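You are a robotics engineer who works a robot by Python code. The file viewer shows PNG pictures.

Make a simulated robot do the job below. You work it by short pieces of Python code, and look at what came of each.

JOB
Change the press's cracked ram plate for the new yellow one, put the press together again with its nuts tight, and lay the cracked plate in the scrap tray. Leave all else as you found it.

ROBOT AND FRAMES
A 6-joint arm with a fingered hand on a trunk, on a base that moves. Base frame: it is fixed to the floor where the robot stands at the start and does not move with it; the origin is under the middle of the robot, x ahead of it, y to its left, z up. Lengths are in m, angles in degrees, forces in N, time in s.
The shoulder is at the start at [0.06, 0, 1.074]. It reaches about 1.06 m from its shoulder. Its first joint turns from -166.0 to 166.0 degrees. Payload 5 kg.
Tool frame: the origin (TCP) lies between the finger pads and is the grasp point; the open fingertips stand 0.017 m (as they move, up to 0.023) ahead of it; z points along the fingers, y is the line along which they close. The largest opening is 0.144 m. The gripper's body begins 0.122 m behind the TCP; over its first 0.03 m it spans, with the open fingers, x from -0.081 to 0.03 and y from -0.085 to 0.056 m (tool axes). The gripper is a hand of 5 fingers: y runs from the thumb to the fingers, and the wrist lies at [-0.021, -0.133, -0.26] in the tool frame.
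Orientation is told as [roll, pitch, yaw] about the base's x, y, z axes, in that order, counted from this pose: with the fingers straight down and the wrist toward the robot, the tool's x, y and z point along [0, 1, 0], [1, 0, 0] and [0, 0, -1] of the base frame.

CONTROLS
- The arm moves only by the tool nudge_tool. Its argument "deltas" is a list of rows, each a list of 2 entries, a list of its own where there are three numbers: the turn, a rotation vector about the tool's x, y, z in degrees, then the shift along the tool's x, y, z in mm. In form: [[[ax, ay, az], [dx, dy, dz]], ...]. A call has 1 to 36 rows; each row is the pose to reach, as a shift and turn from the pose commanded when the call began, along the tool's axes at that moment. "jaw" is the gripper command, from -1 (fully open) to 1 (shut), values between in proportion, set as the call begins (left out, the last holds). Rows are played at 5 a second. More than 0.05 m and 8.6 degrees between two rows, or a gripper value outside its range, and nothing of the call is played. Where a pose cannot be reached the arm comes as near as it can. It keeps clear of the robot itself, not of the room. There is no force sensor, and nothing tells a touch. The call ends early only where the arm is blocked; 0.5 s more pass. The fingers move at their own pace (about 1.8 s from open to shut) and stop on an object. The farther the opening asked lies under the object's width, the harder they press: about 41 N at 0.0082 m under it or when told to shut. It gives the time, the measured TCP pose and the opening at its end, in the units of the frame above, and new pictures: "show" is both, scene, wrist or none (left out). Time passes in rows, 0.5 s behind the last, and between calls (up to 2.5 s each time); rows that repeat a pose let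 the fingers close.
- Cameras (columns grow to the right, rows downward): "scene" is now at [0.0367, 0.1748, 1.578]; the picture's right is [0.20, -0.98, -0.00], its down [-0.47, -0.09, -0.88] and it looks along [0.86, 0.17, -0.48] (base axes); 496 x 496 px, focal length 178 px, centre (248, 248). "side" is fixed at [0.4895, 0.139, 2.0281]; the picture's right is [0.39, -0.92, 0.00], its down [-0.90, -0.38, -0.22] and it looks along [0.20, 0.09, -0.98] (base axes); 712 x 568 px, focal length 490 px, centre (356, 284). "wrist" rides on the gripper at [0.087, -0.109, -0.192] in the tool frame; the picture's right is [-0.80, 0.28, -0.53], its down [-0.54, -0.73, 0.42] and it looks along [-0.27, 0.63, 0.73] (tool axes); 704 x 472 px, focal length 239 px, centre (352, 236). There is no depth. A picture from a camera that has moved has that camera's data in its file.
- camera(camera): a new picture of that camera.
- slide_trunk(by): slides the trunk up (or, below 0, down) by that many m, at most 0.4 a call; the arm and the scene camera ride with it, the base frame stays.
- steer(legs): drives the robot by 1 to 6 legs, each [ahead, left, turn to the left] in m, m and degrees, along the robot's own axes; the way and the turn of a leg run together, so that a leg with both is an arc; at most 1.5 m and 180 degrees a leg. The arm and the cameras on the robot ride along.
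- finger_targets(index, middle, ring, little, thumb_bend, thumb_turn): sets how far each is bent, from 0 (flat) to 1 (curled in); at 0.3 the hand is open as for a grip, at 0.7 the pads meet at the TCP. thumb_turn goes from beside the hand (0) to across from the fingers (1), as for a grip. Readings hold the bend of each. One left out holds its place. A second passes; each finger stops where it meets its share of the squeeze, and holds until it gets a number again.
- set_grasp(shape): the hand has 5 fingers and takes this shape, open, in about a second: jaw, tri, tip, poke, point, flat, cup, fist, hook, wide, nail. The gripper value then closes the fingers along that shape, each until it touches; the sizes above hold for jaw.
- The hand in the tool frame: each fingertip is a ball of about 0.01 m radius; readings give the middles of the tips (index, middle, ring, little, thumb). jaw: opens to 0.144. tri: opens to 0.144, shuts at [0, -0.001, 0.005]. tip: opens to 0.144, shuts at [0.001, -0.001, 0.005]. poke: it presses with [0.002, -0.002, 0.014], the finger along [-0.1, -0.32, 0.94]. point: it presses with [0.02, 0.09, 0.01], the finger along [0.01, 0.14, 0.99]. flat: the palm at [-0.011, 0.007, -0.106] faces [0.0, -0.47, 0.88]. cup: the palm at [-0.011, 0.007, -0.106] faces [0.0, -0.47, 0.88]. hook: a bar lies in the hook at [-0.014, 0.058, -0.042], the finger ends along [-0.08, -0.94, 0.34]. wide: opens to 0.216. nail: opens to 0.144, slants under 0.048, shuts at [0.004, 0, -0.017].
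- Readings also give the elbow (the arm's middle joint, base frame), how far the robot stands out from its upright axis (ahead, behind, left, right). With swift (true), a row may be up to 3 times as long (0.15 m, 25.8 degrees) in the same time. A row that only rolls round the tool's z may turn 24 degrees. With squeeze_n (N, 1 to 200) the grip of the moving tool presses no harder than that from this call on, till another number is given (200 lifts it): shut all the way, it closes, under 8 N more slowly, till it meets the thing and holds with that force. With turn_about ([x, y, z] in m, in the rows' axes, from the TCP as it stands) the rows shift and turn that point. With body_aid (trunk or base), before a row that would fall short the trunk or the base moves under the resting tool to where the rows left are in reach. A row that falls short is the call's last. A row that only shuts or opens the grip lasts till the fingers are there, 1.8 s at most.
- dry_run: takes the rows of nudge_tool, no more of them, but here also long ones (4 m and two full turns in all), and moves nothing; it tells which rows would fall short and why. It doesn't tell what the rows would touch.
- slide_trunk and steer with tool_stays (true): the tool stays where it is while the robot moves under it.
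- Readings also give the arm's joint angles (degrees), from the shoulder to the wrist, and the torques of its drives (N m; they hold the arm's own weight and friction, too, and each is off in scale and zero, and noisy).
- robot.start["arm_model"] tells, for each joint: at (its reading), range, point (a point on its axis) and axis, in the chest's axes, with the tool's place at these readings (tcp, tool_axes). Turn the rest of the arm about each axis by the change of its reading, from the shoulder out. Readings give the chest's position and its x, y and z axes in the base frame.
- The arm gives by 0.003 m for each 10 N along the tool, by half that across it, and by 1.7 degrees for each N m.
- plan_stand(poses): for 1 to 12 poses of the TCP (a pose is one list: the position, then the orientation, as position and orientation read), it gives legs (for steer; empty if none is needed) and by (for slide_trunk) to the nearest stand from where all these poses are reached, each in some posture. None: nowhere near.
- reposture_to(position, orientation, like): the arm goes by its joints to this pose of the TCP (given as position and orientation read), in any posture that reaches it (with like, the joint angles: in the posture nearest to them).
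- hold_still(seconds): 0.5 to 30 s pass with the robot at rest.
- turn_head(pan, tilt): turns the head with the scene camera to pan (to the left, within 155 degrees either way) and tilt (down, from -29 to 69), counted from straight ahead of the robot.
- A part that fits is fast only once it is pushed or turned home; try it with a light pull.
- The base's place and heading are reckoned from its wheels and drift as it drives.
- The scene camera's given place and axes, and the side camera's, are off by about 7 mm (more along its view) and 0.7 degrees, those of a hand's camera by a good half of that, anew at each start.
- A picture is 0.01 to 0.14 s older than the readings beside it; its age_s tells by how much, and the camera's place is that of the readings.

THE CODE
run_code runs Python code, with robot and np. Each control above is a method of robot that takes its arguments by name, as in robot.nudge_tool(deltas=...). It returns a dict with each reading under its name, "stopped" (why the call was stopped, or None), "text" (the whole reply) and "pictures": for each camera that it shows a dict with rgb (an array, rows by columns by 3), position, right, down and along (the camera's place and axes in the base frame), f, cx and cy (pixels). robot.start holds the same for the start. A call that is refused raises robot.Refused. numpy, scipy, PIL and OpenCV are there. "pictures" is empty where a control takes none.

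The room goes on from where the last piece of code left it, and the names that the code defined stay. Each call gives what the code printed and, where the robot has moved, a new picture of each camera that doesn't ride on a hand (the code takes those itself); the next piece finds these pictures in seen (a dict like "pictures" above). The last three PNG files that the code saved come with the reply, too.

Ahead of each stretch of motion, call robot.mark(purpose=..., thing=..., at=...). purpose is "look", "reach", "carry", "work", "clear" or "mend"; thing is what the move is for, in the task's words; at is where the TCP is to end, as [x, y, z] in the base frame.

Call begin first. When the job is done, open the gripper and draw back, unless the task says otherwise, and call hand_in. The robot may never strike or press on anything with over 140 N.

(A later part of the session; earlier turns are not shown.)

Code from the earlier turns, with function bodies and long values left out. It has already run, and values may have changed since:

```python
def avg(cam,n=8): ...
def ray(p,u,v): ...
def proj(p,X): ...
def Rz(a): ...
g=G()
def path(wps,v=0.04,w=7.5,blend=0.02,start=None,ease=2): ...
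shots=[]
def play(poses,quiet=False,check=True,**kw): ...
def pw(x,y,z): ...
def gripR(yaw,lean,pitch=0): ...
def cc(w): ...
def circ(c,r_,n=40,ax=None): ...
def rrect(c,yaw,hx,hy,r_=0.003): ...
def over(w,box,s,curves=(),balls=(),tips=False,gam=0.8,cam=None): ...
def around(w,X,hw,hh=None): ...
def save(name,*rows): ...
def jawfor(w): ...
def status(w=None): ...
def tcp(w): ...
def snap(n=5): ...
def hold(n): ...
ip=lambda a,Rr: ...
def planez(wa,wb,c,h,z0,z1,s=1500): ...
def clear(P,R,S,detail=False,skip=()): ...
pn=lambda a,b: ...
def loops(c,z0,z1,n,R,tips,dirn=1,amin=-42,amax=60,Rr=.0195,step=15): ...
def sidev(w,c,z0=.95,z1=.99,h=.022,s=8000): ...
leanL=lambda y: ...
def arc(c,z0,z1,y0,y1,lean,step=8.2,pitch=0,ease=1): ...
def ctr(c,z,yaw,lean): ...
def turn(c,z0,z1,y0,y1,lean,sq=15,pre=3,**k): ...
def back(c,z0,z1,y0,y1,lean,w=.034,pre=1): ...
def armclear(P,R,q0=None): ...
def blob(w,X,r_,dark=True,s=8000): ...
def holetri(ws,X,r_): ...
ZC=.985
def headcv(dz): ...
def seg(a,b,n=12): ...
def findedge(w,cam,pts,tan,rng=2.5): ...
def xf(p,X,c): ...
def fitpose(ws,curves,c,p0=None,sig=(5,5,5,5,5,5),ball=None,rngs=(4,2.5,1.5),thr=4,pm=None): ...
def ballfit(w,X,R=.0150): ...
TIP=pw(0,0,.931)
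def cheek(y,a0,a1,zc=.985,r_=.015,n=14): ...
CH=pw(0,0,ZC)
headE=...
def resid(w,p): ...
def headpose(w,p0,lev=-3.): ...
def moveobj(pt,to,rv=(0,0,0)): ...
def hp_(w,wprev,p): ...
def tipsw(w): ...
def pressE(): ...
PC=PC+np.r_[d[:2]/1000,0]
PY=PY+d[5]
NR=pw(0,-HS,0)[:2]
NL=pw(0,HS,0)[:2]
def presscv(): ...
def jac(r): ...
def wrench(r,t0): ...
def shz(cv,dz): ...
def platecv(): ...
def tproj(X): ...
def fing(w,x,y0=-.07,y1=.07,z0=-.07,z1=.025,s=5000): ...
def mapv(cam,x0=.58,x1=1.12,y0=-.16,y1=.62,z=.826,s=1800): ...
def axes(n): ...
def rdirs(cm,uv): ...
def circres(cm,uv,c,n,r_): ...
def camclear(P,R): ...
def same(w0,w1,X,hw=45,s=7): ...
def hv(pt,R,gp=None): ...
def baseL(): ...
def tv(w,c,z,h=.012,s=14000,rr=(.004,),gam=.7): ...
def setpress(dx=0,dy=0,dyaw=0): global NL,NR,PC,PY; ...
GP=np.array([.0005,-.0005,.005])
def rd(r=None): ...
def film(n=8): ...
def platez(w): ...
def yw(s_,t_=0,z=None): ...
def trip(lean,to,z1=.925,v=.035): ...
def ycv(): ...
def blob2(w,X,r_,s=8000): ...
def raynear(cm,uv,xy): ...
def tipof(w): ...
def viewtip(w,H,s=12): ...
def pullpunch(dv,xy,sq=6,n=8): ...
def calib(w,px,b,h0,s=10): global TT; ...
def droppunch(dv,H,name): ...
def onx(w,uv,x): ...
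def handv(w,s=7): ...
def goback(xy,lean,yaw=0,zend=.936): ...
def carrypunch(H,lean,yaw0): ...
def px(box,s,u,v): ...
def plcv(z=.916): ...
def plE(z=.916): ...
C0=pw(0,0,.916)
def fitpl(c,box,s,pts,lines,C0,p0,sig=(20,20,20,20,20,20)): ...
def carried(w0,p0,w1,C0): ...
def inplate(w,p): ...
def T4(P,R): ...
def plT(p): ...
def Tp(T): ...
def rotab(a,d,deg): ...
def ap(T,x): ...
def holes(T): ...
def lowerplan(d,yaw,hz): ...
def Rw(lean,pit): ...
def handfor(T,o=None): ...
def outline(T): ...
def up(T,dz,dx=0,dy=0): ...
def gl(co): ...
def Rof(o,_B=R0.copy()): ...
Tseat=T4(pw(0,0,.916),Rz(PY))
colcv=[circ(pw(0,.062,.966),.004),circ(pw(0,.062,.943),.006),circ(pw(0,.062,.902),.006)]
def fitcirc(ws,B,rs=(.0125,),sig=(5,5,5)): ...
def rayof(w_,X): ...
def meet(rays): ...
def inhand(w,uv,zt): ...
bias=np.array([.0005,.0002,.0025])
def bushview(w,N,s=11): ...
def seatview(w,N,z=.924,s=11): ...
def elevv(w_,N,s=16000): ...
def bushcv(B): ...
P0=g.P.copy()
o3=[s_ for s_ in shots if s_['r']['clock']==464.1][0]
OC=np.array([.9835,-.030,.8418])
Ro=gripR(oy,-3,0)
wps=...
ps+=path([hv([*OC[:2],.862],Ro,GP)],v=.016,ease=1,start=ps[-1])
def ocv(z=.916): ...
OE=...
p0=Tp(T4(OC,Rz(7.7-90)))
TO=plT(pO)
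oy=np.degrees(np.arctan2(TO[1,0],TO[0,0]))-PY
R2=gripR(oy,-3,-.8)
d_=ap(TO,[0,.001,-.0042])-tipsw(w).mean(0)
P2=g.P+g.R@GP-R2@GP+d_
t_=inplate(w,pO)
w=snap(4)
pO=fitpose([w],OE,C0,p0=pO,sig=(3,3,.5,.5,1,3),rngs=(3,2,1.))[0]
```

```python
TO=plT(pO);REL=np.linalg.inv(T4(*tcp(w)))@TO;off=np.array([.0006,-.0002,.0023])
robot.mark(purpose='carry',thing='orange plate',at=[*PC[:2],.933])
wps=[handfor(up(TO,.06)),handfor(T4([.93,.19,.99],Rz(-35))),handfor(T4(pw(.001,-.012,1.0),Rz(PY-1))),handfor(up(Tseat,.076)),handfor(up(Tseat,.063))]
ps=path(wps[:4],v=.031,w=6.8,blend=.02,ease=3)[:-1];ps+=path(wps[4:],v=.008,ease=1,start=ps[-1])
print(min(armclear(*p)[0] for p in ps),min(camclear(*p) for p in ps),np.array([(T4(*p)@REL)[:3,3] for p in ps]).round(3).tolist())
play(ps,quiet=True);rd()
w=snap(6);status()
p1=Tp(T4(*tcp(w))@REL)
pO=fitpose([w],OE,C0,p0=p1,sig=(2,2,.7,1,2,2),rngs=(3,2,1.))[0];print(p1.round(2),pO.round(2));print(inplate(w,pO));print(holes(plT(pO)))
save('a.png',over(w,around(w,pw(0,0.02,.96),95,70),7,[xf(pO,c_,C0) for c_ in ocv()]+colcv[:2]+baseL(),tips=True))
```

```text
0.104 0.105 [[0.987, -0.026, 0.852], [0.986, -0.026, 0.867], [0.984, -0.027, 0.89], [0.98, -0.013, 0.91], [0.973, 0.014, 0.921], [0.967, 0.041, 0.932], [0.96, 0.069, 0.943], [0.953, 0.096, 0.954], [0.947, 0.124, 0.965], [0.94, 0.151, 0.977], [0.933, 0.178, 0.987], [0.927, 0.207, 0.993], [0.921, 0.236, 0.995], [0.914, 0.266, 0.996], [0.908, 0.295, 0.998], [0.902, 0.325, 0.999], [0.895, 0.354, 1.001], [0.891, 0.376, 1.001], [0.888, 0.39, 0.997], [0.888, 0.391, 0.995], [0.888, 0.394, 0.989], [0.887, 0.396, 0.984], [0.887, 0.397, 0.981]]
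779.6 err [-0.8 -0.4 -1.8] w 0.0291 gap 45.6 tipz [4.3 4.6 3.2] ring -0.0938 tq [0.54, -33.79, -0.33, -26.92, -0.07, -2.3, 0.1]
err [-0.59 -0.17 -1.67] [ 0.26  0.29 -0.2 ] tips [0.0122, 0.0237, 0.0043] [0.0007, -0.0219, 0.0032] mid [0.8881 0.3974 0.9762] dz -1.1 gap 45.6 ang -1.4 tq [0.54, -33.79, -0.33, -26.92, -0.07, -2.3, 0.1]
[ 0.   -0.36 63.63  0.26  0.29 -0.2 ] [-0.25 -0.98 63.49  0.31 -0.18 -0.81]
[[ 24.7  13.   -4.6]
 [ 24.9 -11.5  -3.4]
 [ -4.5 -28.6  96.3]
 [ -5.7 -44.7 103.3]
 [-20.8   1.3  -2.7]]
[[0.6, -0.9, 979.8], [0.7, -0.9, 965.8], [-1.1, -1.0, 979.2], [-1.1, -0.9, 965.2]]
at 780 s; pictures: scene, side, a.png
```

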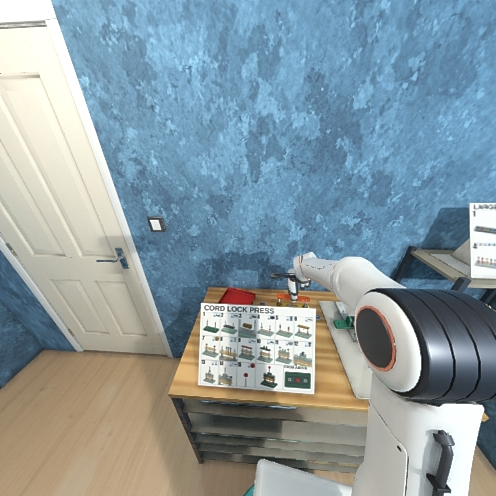

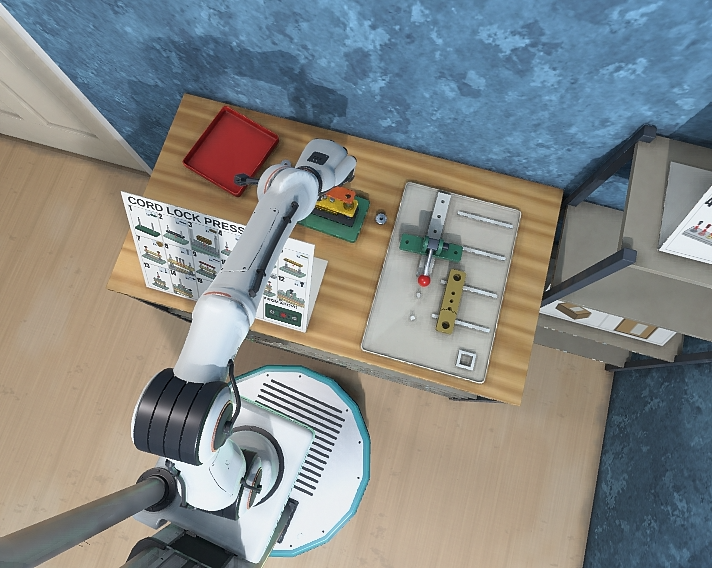

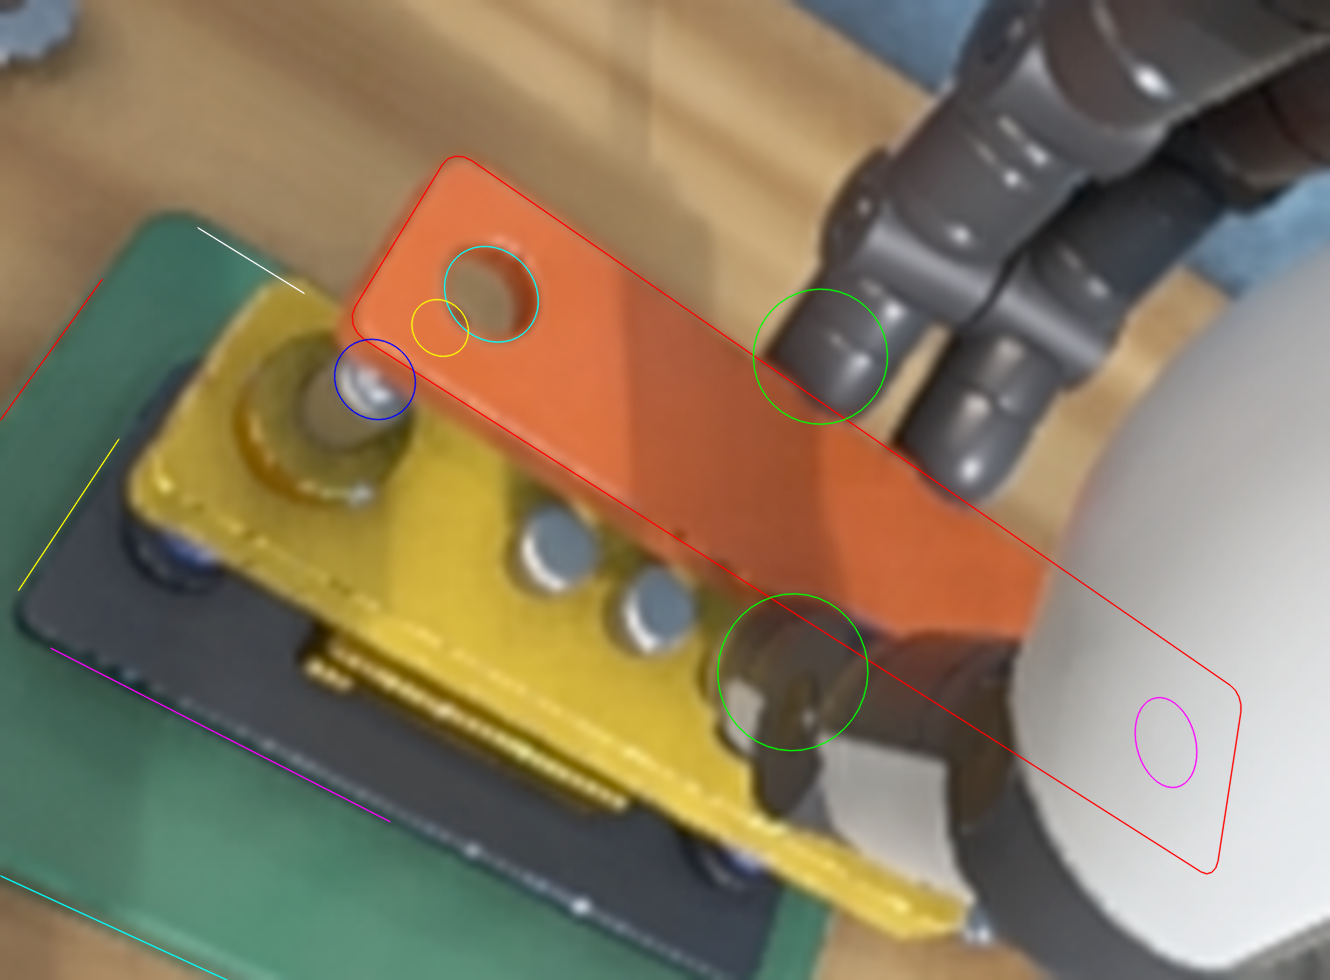

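```python
TO=plT(pO);ctr_=TO[:3,3]
P1_,R1_=moveobj(ctr_,ctr_+[.0002,.0006,0],(-.25,0,.65))
play([(P1_+[0,0,-d*.001],R1_) for d in (1.5,5,10,16,21,24,25.5)],quiet=True);rd()
REL=np.linalg.inv(T4(*tcp(w)))@TO
w=snap(6);status()
p1=Tp(T4(*tcp(w))@REL)
pO=fitpose([w],OE,C0,p0=p1,sig=(2,2,.7,1,2,2),rngs=(3,2,1.))[0];print(p1.round(2),pO.round(2));print(holes(plT(pO)))
sd=avg('side',8)
save('a.png',[over(w,around(w,pw(0,0.045,.955),55,45),9,[xf(pO,c_,C0) for c_ in ocv()]+colcv[:2]),over(sd,around(sd,pw(0,-.062,.955),14,14),22,[])])
```

```text
781.2 err [-2.3 -0.8 -2. ] w 0.0291 gap 45.6 tipz [4.3 4.6 3.2] ring -0.0938 tq [0.81, -34.08, -0.38, -26.5, -0.09, -2.35, 0.08]
err [-0.61 -0.78 -2.51] [-0.04  0.25 -0.34] tips [0.0122, 0.0237, 0.0043] [0.0007, -0.0219, 0.0032] mid [0.8882 0.3973 0.9498] dz -1.1 gap 45.6 ang -1.0 tq [0.81, -34.08, -0.38, -26.5, -0.09, -2.35, 0.08]
[-0.08 -0.98 37.15 -0.24 -0.22 -0.3 ] [-0.36  0.09 37.13 -0.21 -0.36 -0.55]
[[0.2, 0.1, 952.9], [0.3, 0.1, 938.9], [-1.0, 0.1, 953.4], [-0.9, 0.0, 939.4]]
at 781 s; pictures: scene, side, a.png
```

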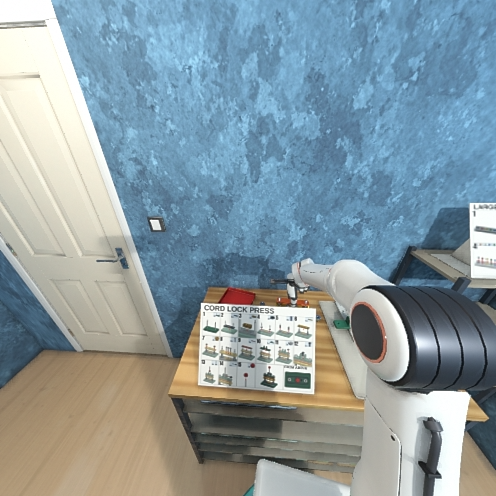

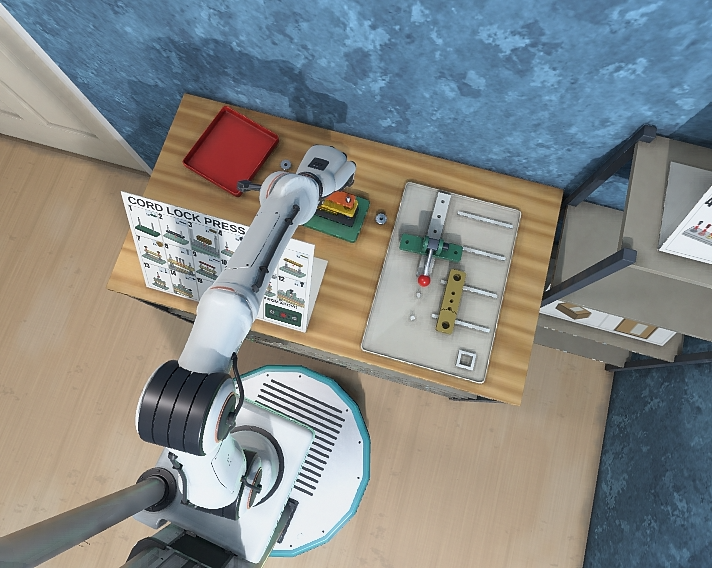

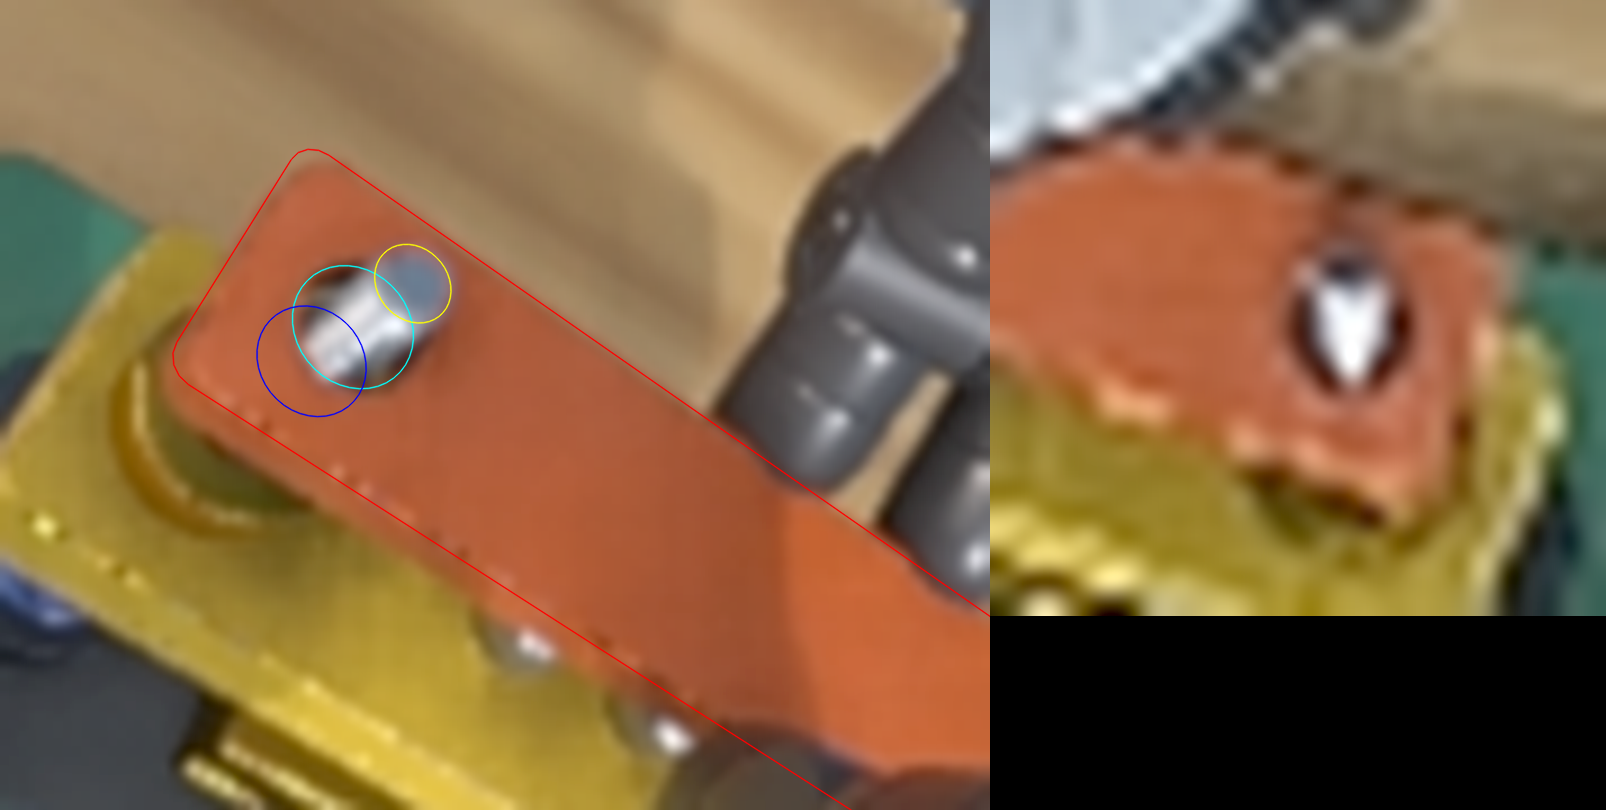

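```python
TO=plT(pO);ctr_=TO[:3,3];REL=np.linalg.inv(T4(*tcp(w)))@TO
P1_,R1_=moveobj(ctr_,ctr_+[.0003,0,0],(0,0,.35))
play([(P1_+[0,0,-d*.001],R1_) for d in (1,2.5,4.5,7,10,13)],quiet=True);rd()
w=snap(5);status()
p1=Tp(T4(*tcp(w))@REL)
pO=fitpose([w],OE,C0,p0=p1,sig=(1,1,2,2,2,1),rngs=(3,2,1.))[0];print(p1.round(2),pO.round(2));print(holes(plT(pO)))
sd=avg('side',8)
save('a.png',[over(w,around(w,pw(0,0.045,.945),55,45),9,[xf(pO,c_,C0) for c_ in ocv()]+colcv[:2]),over(sd,around(sd,pw(0,-.062,.955),14,14),22,[])])
```

```text
782.7 err [-1.5 -1.1 -3.1] w 0.029 gap 45.7 tipz [4.3 6.1 3.2] ring -0.0938 tq [0.72, -35.34, -0.57, -25.93, -0.14, -2.42, 0.05]
err [-0.34 -0.46 -3.77] [-0.03  0.3  -0.15] tips [0.0122, 0.0237, 0.0043] [0.0007, -0.0219, 0.0032] mid [0.8888 0.3976 0.9352] dz -1.8 gap 45.8 ang -0.7 tq [0.72, -35.34, -0.57, -25.93, -0.14, -2.42, 0.05]
[ 0.2   0.41 22.87 -0.2  -0.32 -0.  ] [ 0.26  0.24 22.68 -0.13 -0.1  -0.39]
[[0.7, 0.3, 938.5], [0.7, 0.2, 924.5], [-0.2, 0.2, 938.8], [-0.1, 0.2, 924.8]]
at 783 s; pictures: scene, side, a.png
```

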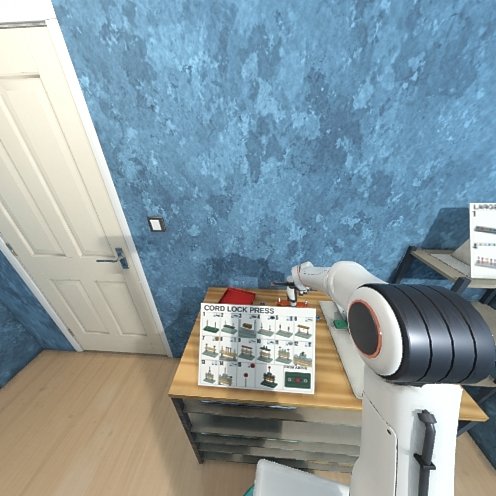

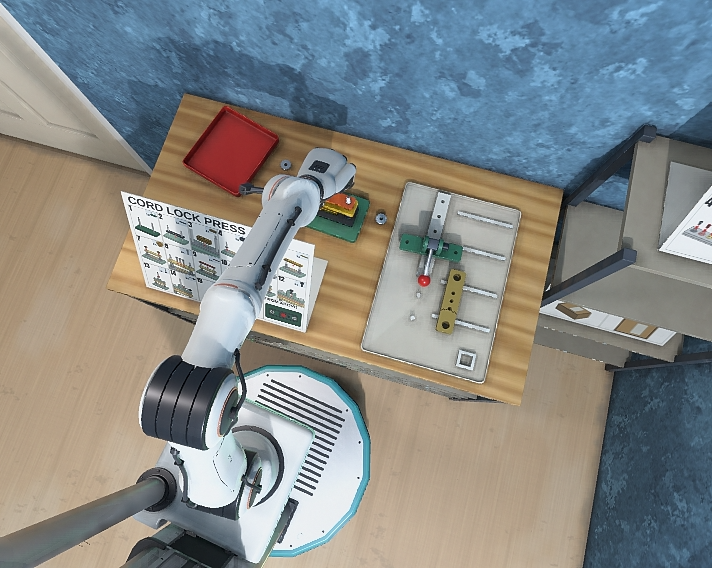

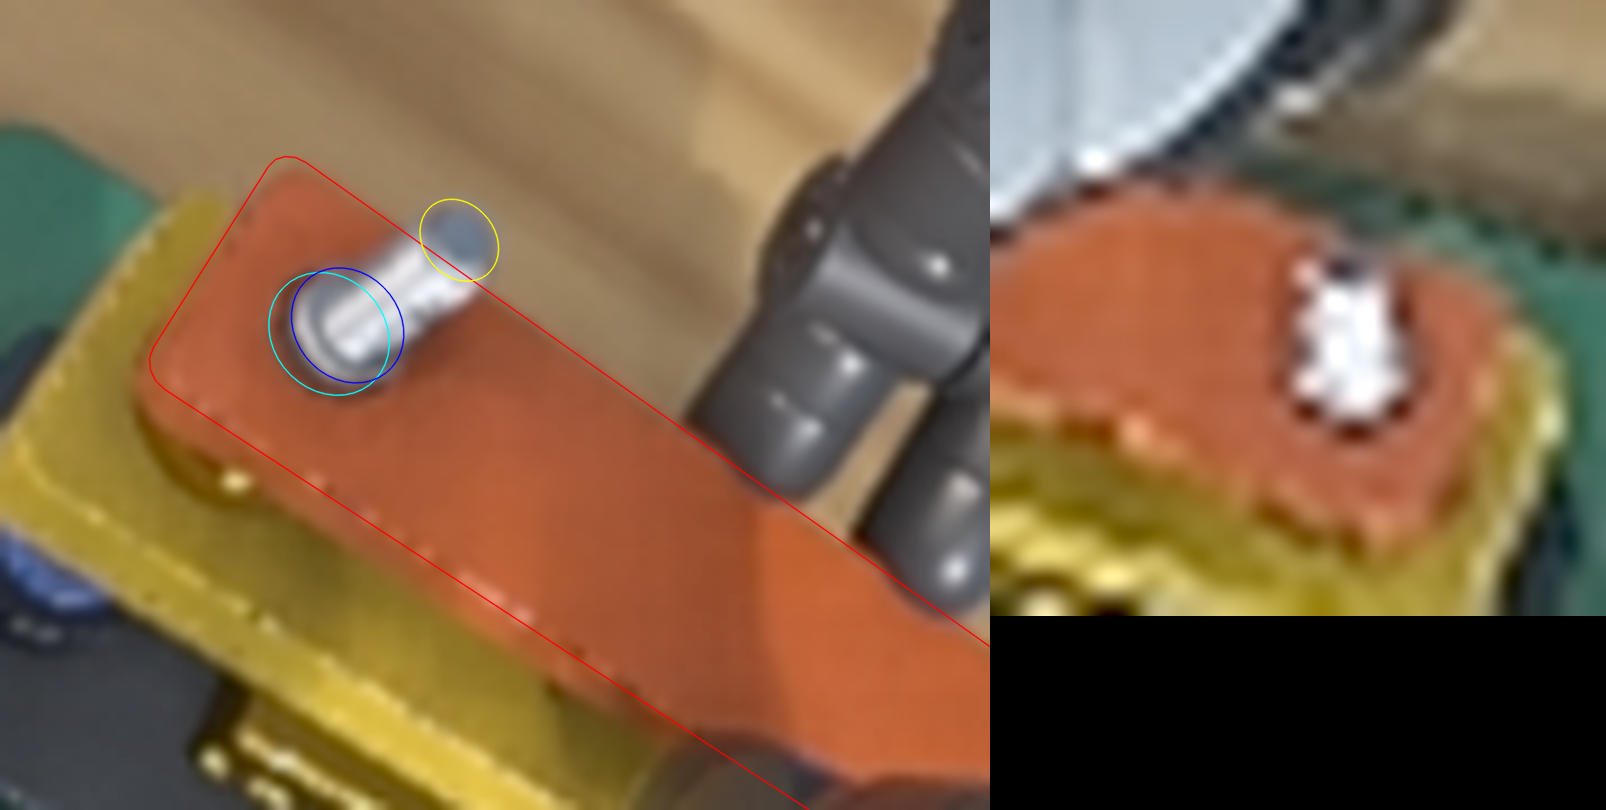

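```python
play(path([(g.P+[0,0,-.0042],g.R)],v=.003,ease=1),quiet=True);rd()
P0=g.P.copy()
play([(P0,g.R)]*2+[(P0+[0,0,d*.001],g.R) for d in (6,15,20)],jaw=jawfor(.036),quiet=True);rd()
w=snap(4);pO=fitpose([w],OE,C0,p0=[.2,.2,17,0,0,-.3],sig=(.5,.5,2,2,1,.3),rngs=(3,2,1.))[0];print(pO.round(2),tipsw(w).mean(0))
robot.mark(purpose='work',thing='orange plate',at=[*PC[:2],.945])
P0=g.P.copy();dz=.943-tipsw(w).mean(0)[2]-.0055
Rz0=gripR(-.7,0,-.8);P1_=P0+g.R@GP-Rz0@GP
play([(P0,g.R),(P1_,Rz0)]+[(P1_+[0,0,dz*f],Rz0) for f in (.25,.6,.85,1,1)],jaw=jawfor(.004),quiet=True);rd()
w=snap(4);status();pO=fitpose([w],OE[2:]+[seg(pw(.015,.072,.916),pw(.015,.03,.916),14),seg(pw(-.015,.072,.916),pw(-.015,.02,.916),14)],C0,p0=[.2,.2,17,0,0,-.3],sig=(.5,.5,2,2,1,.3),rngs=(3,2,1.))[0];print(pO.round(2))
save('a.png',over(w,around(w,pw(0,0.02,.935),95,70),7,[xf(pO,c_,C0) for c_ in ocv()]+colcv[:2]+baseL(),tips=True))
```

```text
783.6 err [-0.1 -0.5 -3.2] w 0.029 gap 45.7 tipz [4.3 6.1 3.2] ring -0.0938 tq [0.37, -34.67, -0.8, -25.71, 0.01, -2.47, 0.16]
785.7 err [-1.2 -0.5 -3.4] w 0.0373 gap 55.3 tipz [5.3 4.9 4.1] ring -0.079 tq [0.28, -32.63, -0.38, -24.77, -0.13, -1.92, -0.01]
[ 0.26  0.04 17.94 -0.56 -0.21 -0.27] [0.8879 0.3972 0.9513]
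788.1 err [-1.5 -0.2  3.6] w 0.006 gap 25.5 tipz [5.5 5.1 4.4] ring -0.079 tq [1.16, -26.67, -0.56, -17.05, -0.06, -1.01, -0.21]
err [0.47 0.01 2.44] [ 0.11 -0.49 -0.08] tips [0.0119, 0.0114, 0.0055] [-0.0004, -0.014, 0.0044] mid [0.8875 0.3975 0.9427] dz -0.3 gap 25.5 ang 0.2 tq [1.16, -26.67, -0.56, -17.05, -0.06, -1.01, -0.21]
[ 0.29 -0.03 17.61 -1.01  0.21 -0.24]
at 788 s; pictures: scene, side, a.png
```

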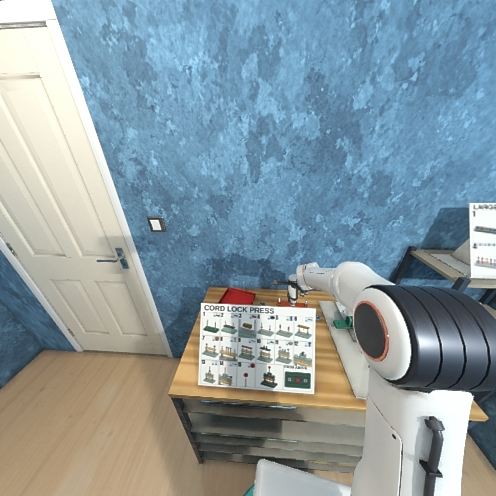

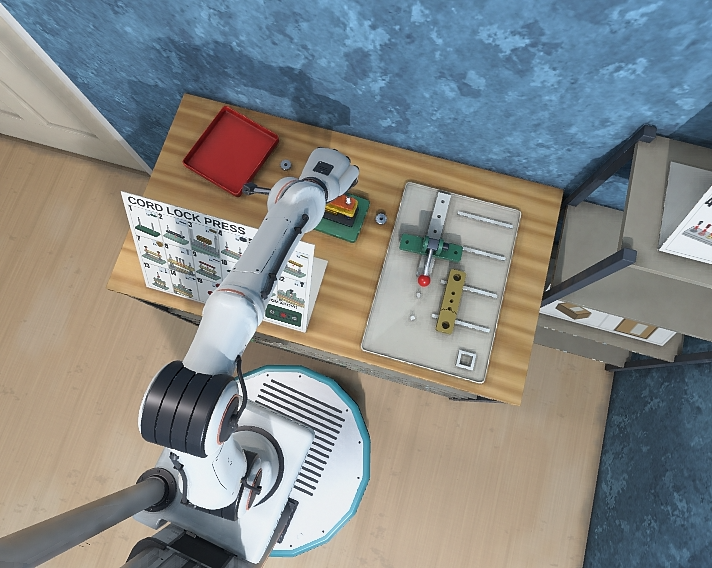

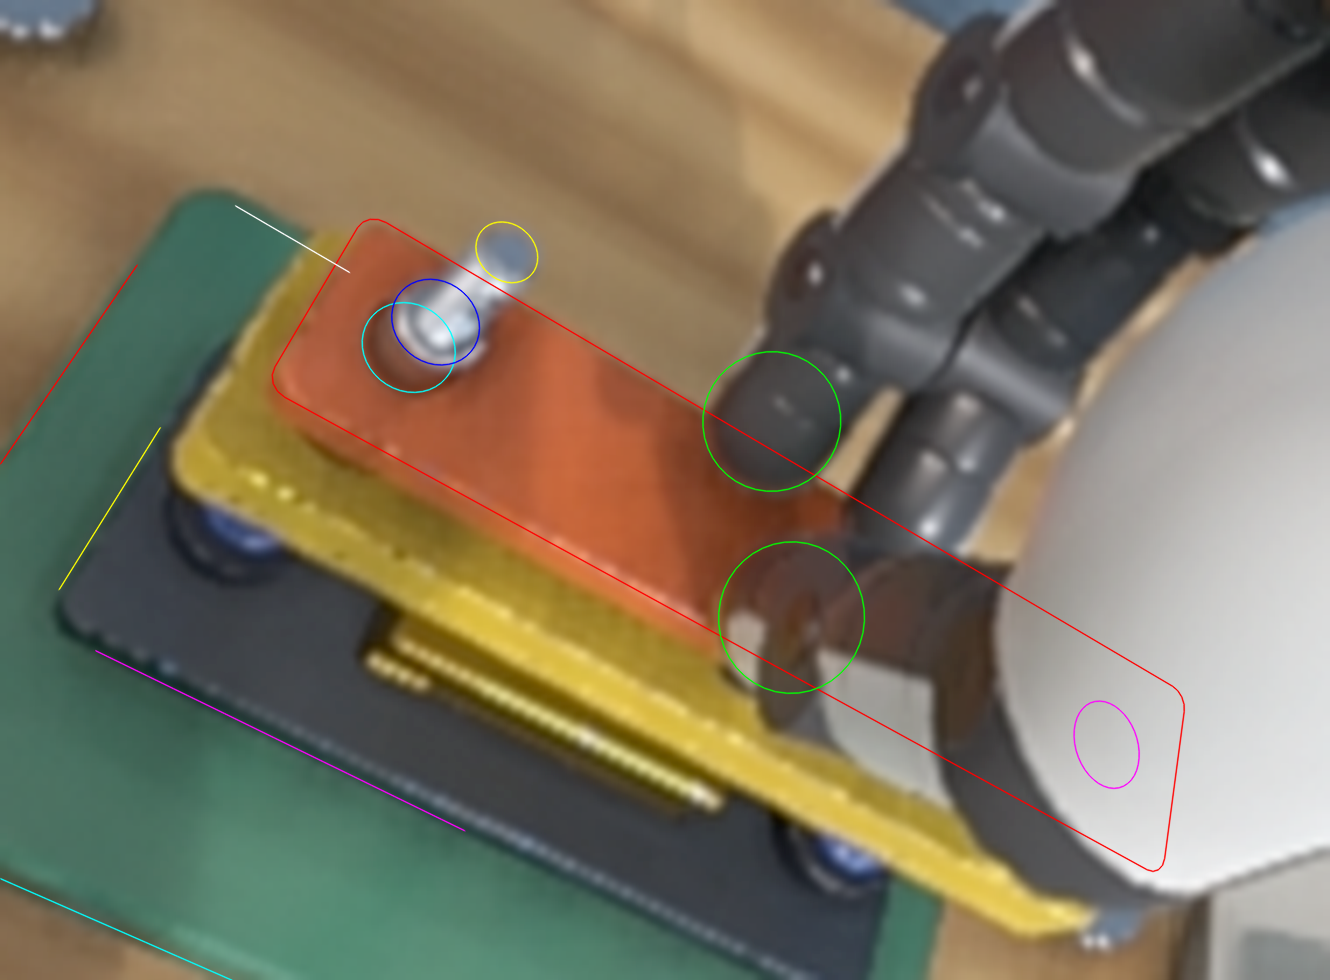

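```python
HBp=np.array([.8914,.1103,.875])
use=[]
for s_ in shots:
    if s_['r']['clock']<370: continue
    cm=cc(s_);uv=proj(cm,HBp);d=HBp-cm['position']
    if d@cm['along']>.08 and 20<uv[0]<690 and 20<uv[1]<460: use.append(s_)
print([(s_['r']['clock'],proj(cc(s_),HBp).round().tolist(),round(float(np.linalg.norm(HBp-cc(s_)['position'])),2)) for s_ in use])
print(CH,TIP,ZC,[ (len(c_),c_[0].round(4),c_[-1].round(4)) for c_ in headE])
```

```text
[(370.3, [352.0, 309.0], 0.28), (372.4, [353.0, 307.0], 0.27), (376.6, [353.0, 302.0], 0.26), (377.7, [352.0, 300.0], 0.25), (381.5, [318.0, 312.0], 0.32), (386.1, [445.0, 404.0], 0.51), (387.7, [485.0, 409.0], 0.46), (389.2, [485.0, 409.0], 0.46), (390.2, [479.0, 408.0], 0.47), (392.6, [391.0, 332.0], 0.44), (403.8, [463.0, 406.0], 0.49), (405.3, [500.0, 410.0], 0.45), (406.7, [498.0, 410.0], 0.45), (407.6, [485.0, 418.0], 0.46), (416.6, [474.0, 403.0], 0.47), (422.6, [474.0, 403.0], 0.47), (425.0, [503.0, 412.0], 0.45), (426.9, [489.0, 413.0], 0.46), (433.7, [459.0, 410.0], 0.49), (436.1, [459.0, 410.0], 0.49), (437.6, [502.0, 402.0], 0.45), (439.5, [501.0, 403.0], 0.45), (440.2, [501.0, 403.0], 0.45), (442.1, [502.0, 402.0], 0.45), (443.0, [499.0, 402.0], 0.46), (444.5, [456.0, 396.0], 0.48), (445.4, [457.0, 396.0], 0.48), (446.8, [447.0, 395.0], 0.48), (451.6, [455.0, 396.0], 0.48), (453.1, [442.0, 401.0], 0.49), (458.0, [471.0, 391.0], 0.43), (464.1, [493.0, 389.0], 0.4), (465.6, [497.0, 387.0], 0.39), (466.7, [502.0, 388.0], 0.38), (468.2, [500.0, 388.0], 0.38), (471.4, [495.0, 388.0], 0.39), (472.7, [477.0, 387.0], 0.41), (474.0, [457.0, 387.0], 0.43), (477.1, [501.0, 328.0], 0.28), (478.6, [514.0, 323.0], 0.27), (482.1, [491.0, 328.0], 0.29), (485.8, [559.0, 424.0], 0.49), (488.2, [566.0, 424.0], 0.49), (490.1, [538.0,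 421.0], 0.51), (493.0, [566.0, 423.0], 0.49), (495.4, [566.0, 424.0], 0.49), (497.8, [558.0, 422.0], 0.49), (499.8, [558.0, 422.0], 0.49), (503.4, [570.0, 427.0], 0.49), (505.9, [568.0, 425.0], 0.49), (512.4, [521.0, 418.0], 0.52), (513.9, [532.0, 418.0], 0.5), (519.2, [525.0, 418.0], 0.51), (527.2, [458.0, 397.0], 0.48), (529.7, [450.0, 398.0], 0.49), (534.3, [444.0, 394.0], 0.49), (535.7, [471.0, 400.0], 0.47), (537.6, [472.0, 399.0], 0.47), (538.3, [465.0, 401.0], 0.48), (551.7, [560.0, 421.0], 0.49), (552.8, [568.0, 422.0], 0.49), (554.9, [568.0, 421.0], 0.49), (555.6, [568.0, 420.0], 0.49), (556.5, [567.0, 421.0], 0.49), (557.3, [565.0, 419.0], 0.49), (558.3, [564.0, 420.0], 0.49), (559.1, [562.0, 419.0], 0.49), (561.2, [546.0, 419.0], 0.5), (563.3, [512.0, 415.0], 0.53), (567.4, [539.0, 340.0], 0.31), (570.8, [516.0, 344.0], 0.33), (574.1, [486.0, 404.0], 0.48), (575.0, [492.0, 404.0], 0.47), (577.3, [492.0, 404.0], 0.47), (580.0, [481.0, 403.0], 0.48), (582.2, [457.0, 400.0], 0.5), (599.5, [451.0, 394.0], 0.47), (602.6, [459.0, 396.0], 0.47), (605.1, [450.0, 395.0], 0.47), (610.2, [459.0, 396.0], 0.47), (612.1, [451.0, 394.0], 0.47), (666.6, [431.0, 393.0], 0.5), (668.4, [462.0, 397.0], 0.47), (670.7, [456.0, 399.0], 0.48), (675.3, [462.0, 397.0], 0.47), (676.3, [472.0, 400.0], 0.47), (678.6, [477.0, 402.0], 0.47), (680.9, [470.0, 397.0], 0.47), (682.6, [452.0, 385.0], 0.49), (684.9, [422.0, 369.0], 0.52), (684.9, [422.0, 369.0], 0.52), (686.8, [429.0, 379.0], 0.51), (688.6, [441.0, 386.0], 0.5), (692.1, [522.0, 431.0], 0.44), (693.8, [524.0, 434.0], 0.44), (696.3, [468.0, 415.0], 0.49), (701.6, [164.0, 311.0], 0.2), (724.4, [428.0, 394.0], 0.51), (727.0, [465.0, 400.0], 0.47), (728.1, [468.0, 400.0], 0.47), (730.5, [468.0, 399.0], 0.47), (734.2, [479.0, 361.0],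 0.35), (735.6, [504.0, 359.0], 0.33), (739.0, [474.0, 359.0], 0.35), (742.4, [484.0, 460.0], 0.53), (753.5, [460.0, 331.0], 0.32), (754.8, [479.0, 331.0], 0.31), (756.5, [479.0, 328.0], 0.3), (760.0, [425.0, 414.0], 0.44), (762.1, [445.0, 417.0], 0.42), (766.5, [441.0, 416.0], 0.42), (779.6, [446.0, 396.0], 0.5), (781.2, [459.0, 399.0], 0.48), (782.7, [467.0, 402.0], 0.47), (785.7, [458.0, 401.0], 0.48), (788.1, [476.0, 400.0], 0.47)]
[0.89   0.3991 0.985 ] [0.89   0.3991 0.931 ] 0.985 [(12, array([0.9067, 0.4304, 0.957 ]), array([0.9036, 0.4723, 0.957 ])), (12, array([0.8703, 0.4758, 0.957 ]), array([0.8982, 0.4779, 0.957 ])), (12, array([0.8696, 0.4176, 0.943 ]), array([0.8657, 0.4695, 0.943 ])), (20, array([0.8901, 0.4609, 0.957 ]), array([0.8899, 0.4595, 0.957 ])), (14, array([0.8996, 0.4129, 0.9956]), array([0.8776, 0.4112, 0.9946])), (8, array([0.9016, 0.3866, 0.9956]), array([0.8884, 0.3856, 0.9998])), (8, array([0.9016, 0.4145, 0.9929]), array([0.9011, 0.421 , 0.9929])), (8, array([0.9038, 0.3856, 0.9929]), array([0.9042, 0.3791, 0.9929]))]
at 788 s; pictures: none, as the robot has not moved
```

```python
def byt(t): return [s_ for s_ in shots if s_['r']['clock']==t][-1]
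ims=[over(byt(t),around(byt(t),HBp,hw,int(hw*.8)),int(600/(2*hw)*10)/10,[],gam=.7) for t,hw in((381.5,70),(701.6,110),(753.5,75),(739.0,75),(696.3,55),(392.6,55))]
save('a.png',ims[:3],ims[3:])
```

```text
at 788 s; pictures: a.png
```

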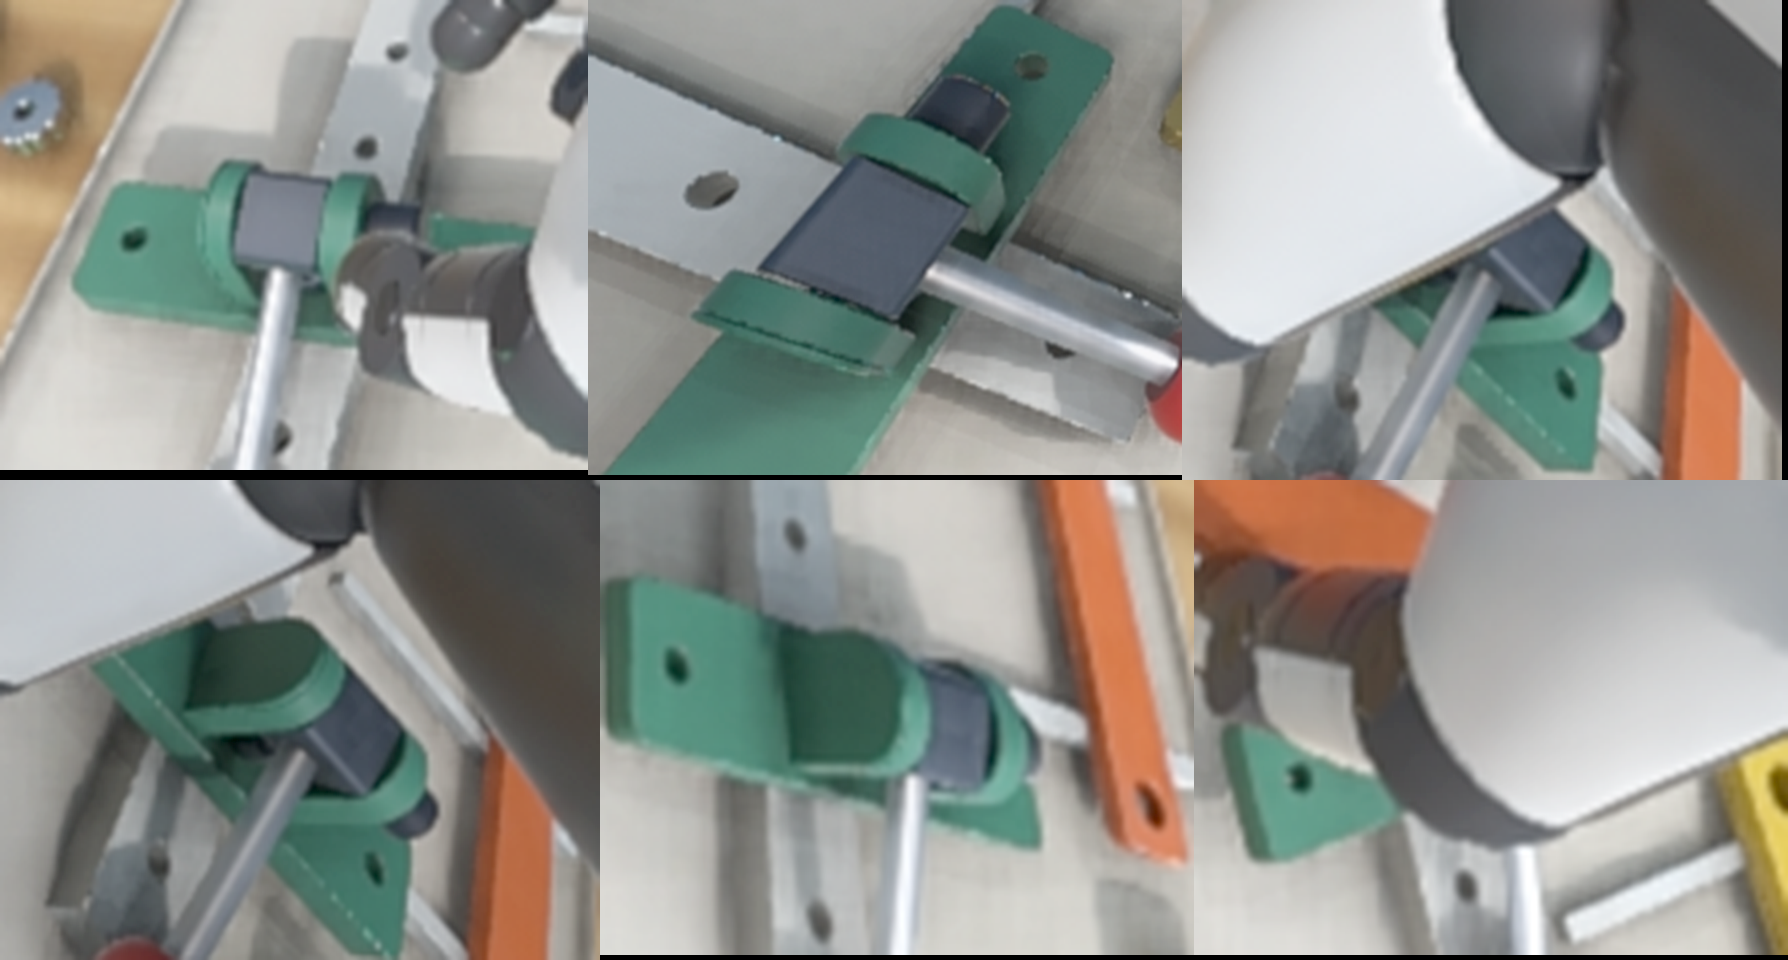

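```python
def L(c_): return np.array([pw(*x)+[0,0,.916] for x in np.array(c_)])   # head-local (z=0 at plate top) -> nominal world
AY=np.array([[1,0,0],[0,0,1],[0,1,0]]).T
def cheek(y,r_=.015,za=.028):
    a=np.linspace(0,np.pi,16);return np.r_[[[r_,y,0]],np.c_[r_*np.cos(a),np.full(16,y),za+r_*np.sin(a)],[[-r_,y,0]]]
def hmodel(lev=-92,rp=.008,yp=-.035,yc=(.0125,.0215),rc=.015):
    cv=[rrect([0,0,0],0,.019,.078),circ([0,.062,0],.0047),circ([0,-.062,0],.0047),cheek(yc[1],rc),cheek(yc[0],rc),cheek(-yc[0],rc),cheek(-yc[1],rc),circ([0,yp,.028],rp,ax=AY),rrect([0,0,-.014],0,.019,.078)]
    d=np.array([np.sin(np.radians(lev)),0,np.cos(np.radians(lev))]);cv.append(seg(np.array([0,0,.028])+d*.012,np.array([0,0,.028])+d*.0927))
    return [L(c_) for c_ in cv]
pH0=Tp(T4([.8914,.1103,.8555],Rz(10)))
HE=[L(seg([.019,.03,0],[.019,.074,0])),L(seg([.019,-.04,0],[.019,-.074,0])),L(seg([-.019,.03,0],[-.019,.074,0])),L(seg([-.019,-.03,0],[-.019,-.074,0])),L(seg([-.015,.078,0],[.015,.078,0])),L(seg([-.015,-.078,0],[.015,-.078,0])),L(circ([0,.062,0],.0047,16)),L(circ([0,-.062,0],.0047,16))]
pH=fitpose([byt(701.6)],HE[1:2]+HE[3:4]+HE[5:6]+HE[7:]+[L(seg([.019,.025,0],[.019,.05,0])),L(seg([-.019,.025,0],[-.019,.06,0]))],C0,p0=pH0,sig=(3,3,.5,.3,.3,3),rngs=(5,3,1.5))[0];print((pH-pH0).round(2))
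ims=[over(byt(t),around(byt(t),HBp,hw,int(hw*.8)),int(800/(2*hw)*10)/10,[xf(pH,c_,C0) for c_ in hmodel()],gam=.7) for t,hw in((381.5,70),(701.6,110),(739.0,75),(696.3,55))]
save('a.png',ims[:2],ims[2:])
for t in (701.6,706.4,739.0,753.5):
    try:
        uv,d=ballfit(byt(t),np.array([.80,.095,.88]));o_,d_=ray(cc(byt(t)),*uv);print(t,(o_+d_*d).round(4))
    except Exception as e: print(t,e)
```

```text
[ 0.81  2.88  0.81  0.06 -0.28  0.75]
701.6 [0.8019 0.0953 0.8337]
706.4 max() iterable argument is empty
739.0 [0.848  0.035  0.7902]
753.5 [0.8335 0.0539 0.808 ]
at 788 s; pictures: a.png
```

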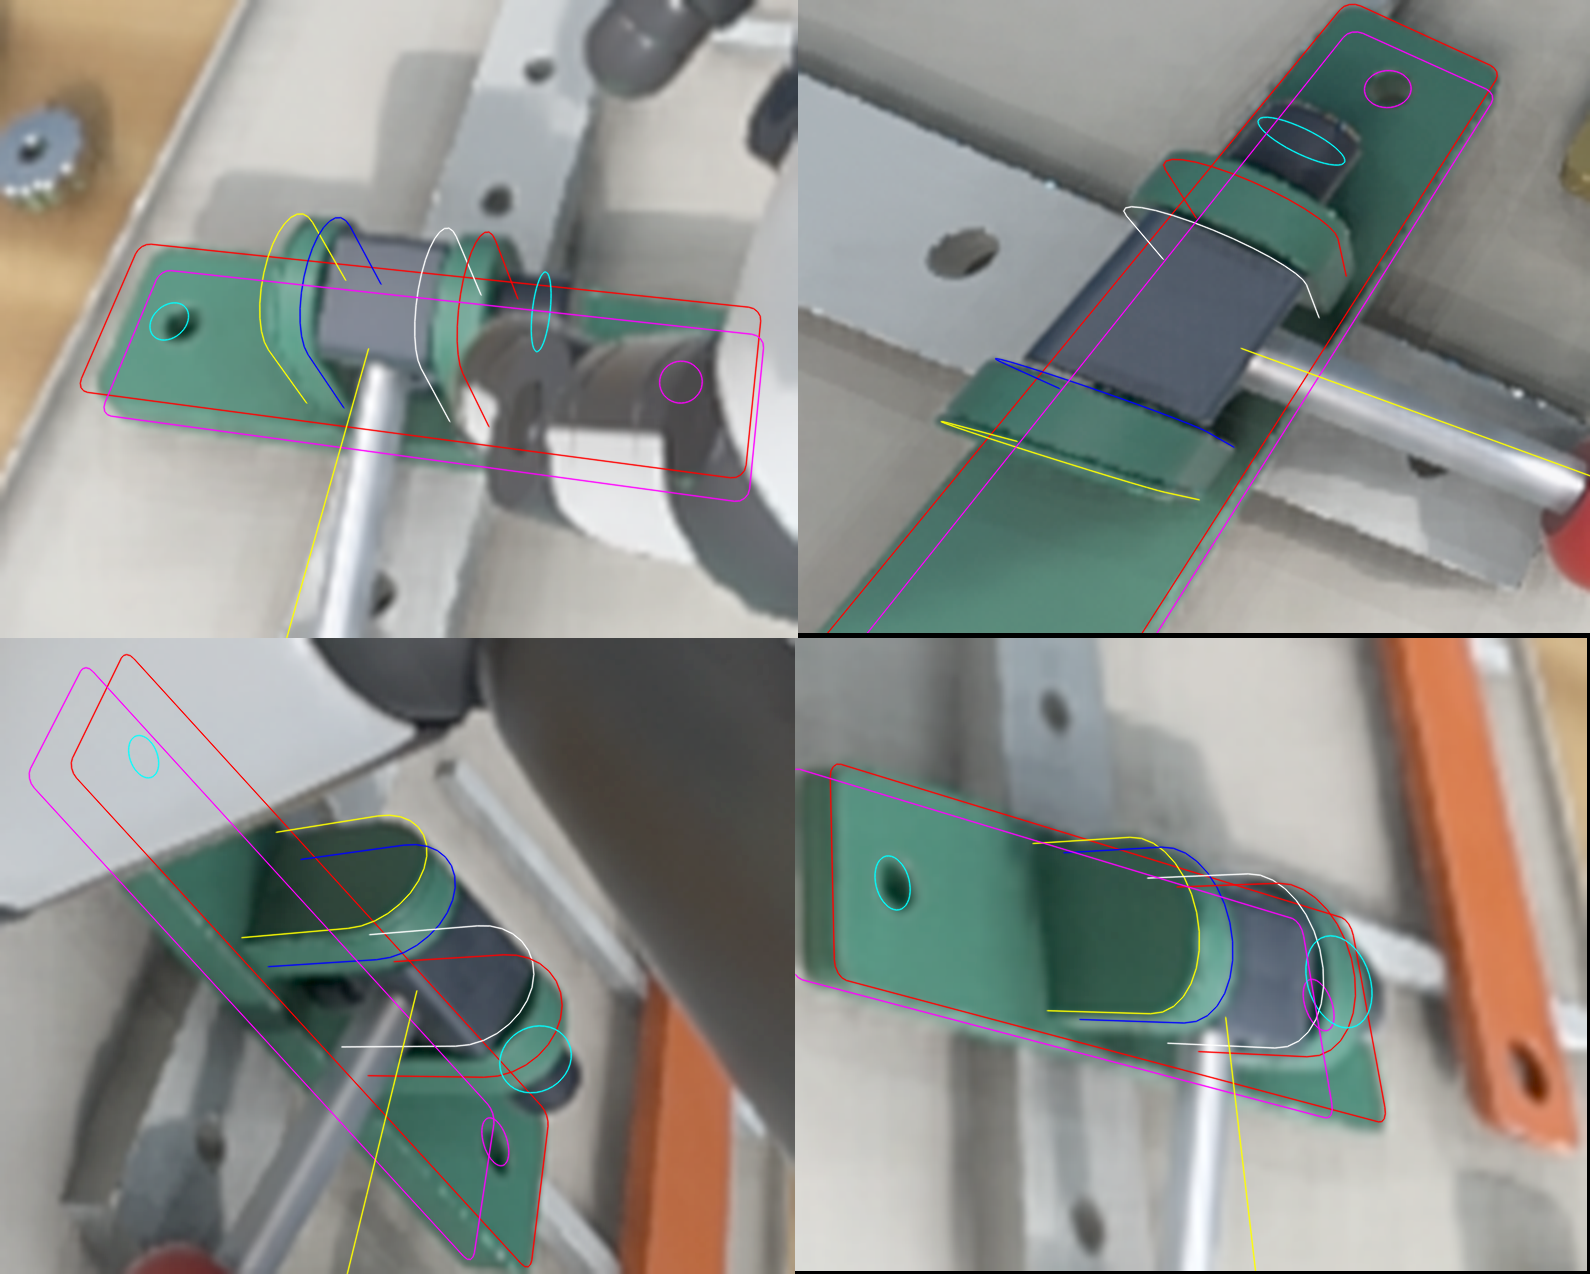

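```python
THd=plT(pH);Thead=T4(pw(0,0,.957),Rz(PY))
hy=np.degrees(np.arctan2(THd[1,0],THd[0,0]))-PY;print(hy)
gpt=np.array([0,-.008,.028])
for yaw in (90,-90):
  for lean in (-15,0,15):
    out=[]
    for T_,y_ in ((THd,hy),(up(THd,.15,0,.12),hy/2),(up(Thead,.04),0),(Thead,0)):
        p_=hv(ap(T_,gpt),gripR(yaw+y_,lean,0),GP);a_,q,e_=armclear(*p_);out.append((a_,camclear(*p_),q.round().tolist(),e_))
    print(yaw,lean);[print('   ',o_) for o_ in out]
print(g.r['joint angles'],g.r['chest position'])
```

```text
7.553635270784579
90 -15
    (0.245, 0.366, [28.0, 54.0, 0.0, 56.0, -110.0, -105.0, 71.0], np.float64(0.0))
    (0.255, 0.266, [19.0, 36.0, 0.0, 65.0, 7.0, 104.0, -159.0], np.float64(0.0))
    (0.187, 0.129, [4.0, 27.0, 0.0, 80.0, 18.0, 83.0, -141.0], np.float64(0.0))
    (0.156, 0.098, [4.0, 29.0, 0.0, 84.0, 21.0, 78.0, -143.0], np.float64(0.0))
90 0
    (0.197, 0.367, [25.0, 73.0, 0.0, 21.0, -97.0, -137.0, 110.0], np.float64(0.0))
    (0.218, 0.288, [17.0, 52.0, 0.0, 39.0, -13.0, 131.0, -157.0], np.float64(0.0))
    (0.189, 0.171, [4.0, 40.0, 0.0, 60.0, 4.0, 105.0, -134.0], np.float64(0.0))
    (0.164, 0.141, [4.0, 41.0, 0.0, 64.0, 7.0, 99.0, -135.0], np.float64(0.0))
90 15
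    (0.174, 0.377, [22.0, 76.0, 0.0, 17.0, -33.0, 147.0, -172.0], np.float64(41.3))
    (0.166, 0.313, [15.0, 65.0, 0.0, 17.0, -40.0, 164.0, -170.0], np.float64(28.5))
    (0.129, 0.213, [3.0, 61.0, 0.0, 26.0, -16.0, 139.0, -137.0], np.float64(0.0))
    (0.122, 0.187, [3.0, 59.0, 0.0, 35.0, -10.0, 129.0, -135.0], np.float64(0.0))
-90 -15
    (0.105, 0.302, [5.0, 46.0, 0.0, 70.0, -67.0, 86.0, 61.0], np.float64(0.0))
    (0.181, 0.316, [-5.0, 42.0, 0.0, 56.0, -77.0, 117.0, 45.0], np.float64(0.0))
    (0.156, 0.331, [-18.0, 51.0, 0.0, 41.0, -88.0, 140.0, 41.0], np.float64(0.0))
    (0.137, 0.321, [-18.0, 51.0, 0.0, 47.0, -81.0, 131.0, 50.0], np.float64(0.0))
-90 0
    (0.1, 0.259, [7.0, 35.0, 0.0, 88.0, -62.0, 63.0, 82.0], np.float64(0.0))
    (0.187, 0.286, [-5.0, 28.0, 0.0, 77.0, -65.0, 92.0, 70.0], np.float64(0.0))
    (0.18, 0.299, [-20.0, 35.0, 0.0, 67.0, -70.0, 109.0, 75.0], np.float64(0.0))
    (0.151, 0.283, [-20.0, 36.0, 0.0, 71.0, -68.0, 104.0, 81.0], np.float64(0.0))
-90 15
    (0.081, 0.217, [9.0, 27.0, 0.0, 103.0, -67.0, 43.0, 107.0], np.float64(0.0))
    (0.156, 0.252, [-5.0, 17.0, 0.0, 94.0, -63.0, 71.0, 93.0], np.float64(0.0))
    (0.155, 0.261, [-22.0, 24.0, 0.0, 86.0, -67.0, 88.0, 101.0], np.float64(0.0))
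    (0.12, 0.24, [-22.0, 26.0, 0.0, 89.0, -67.0, 84.0, 106.0], np.float64(0.0))
[-7.9, 16.8, 0.0, 106.9, -15.2, 21.0, 8.2] [0.1911, 0.3036, 1.0752]
at 788 s; pictures: none, as the robot has not moved
```

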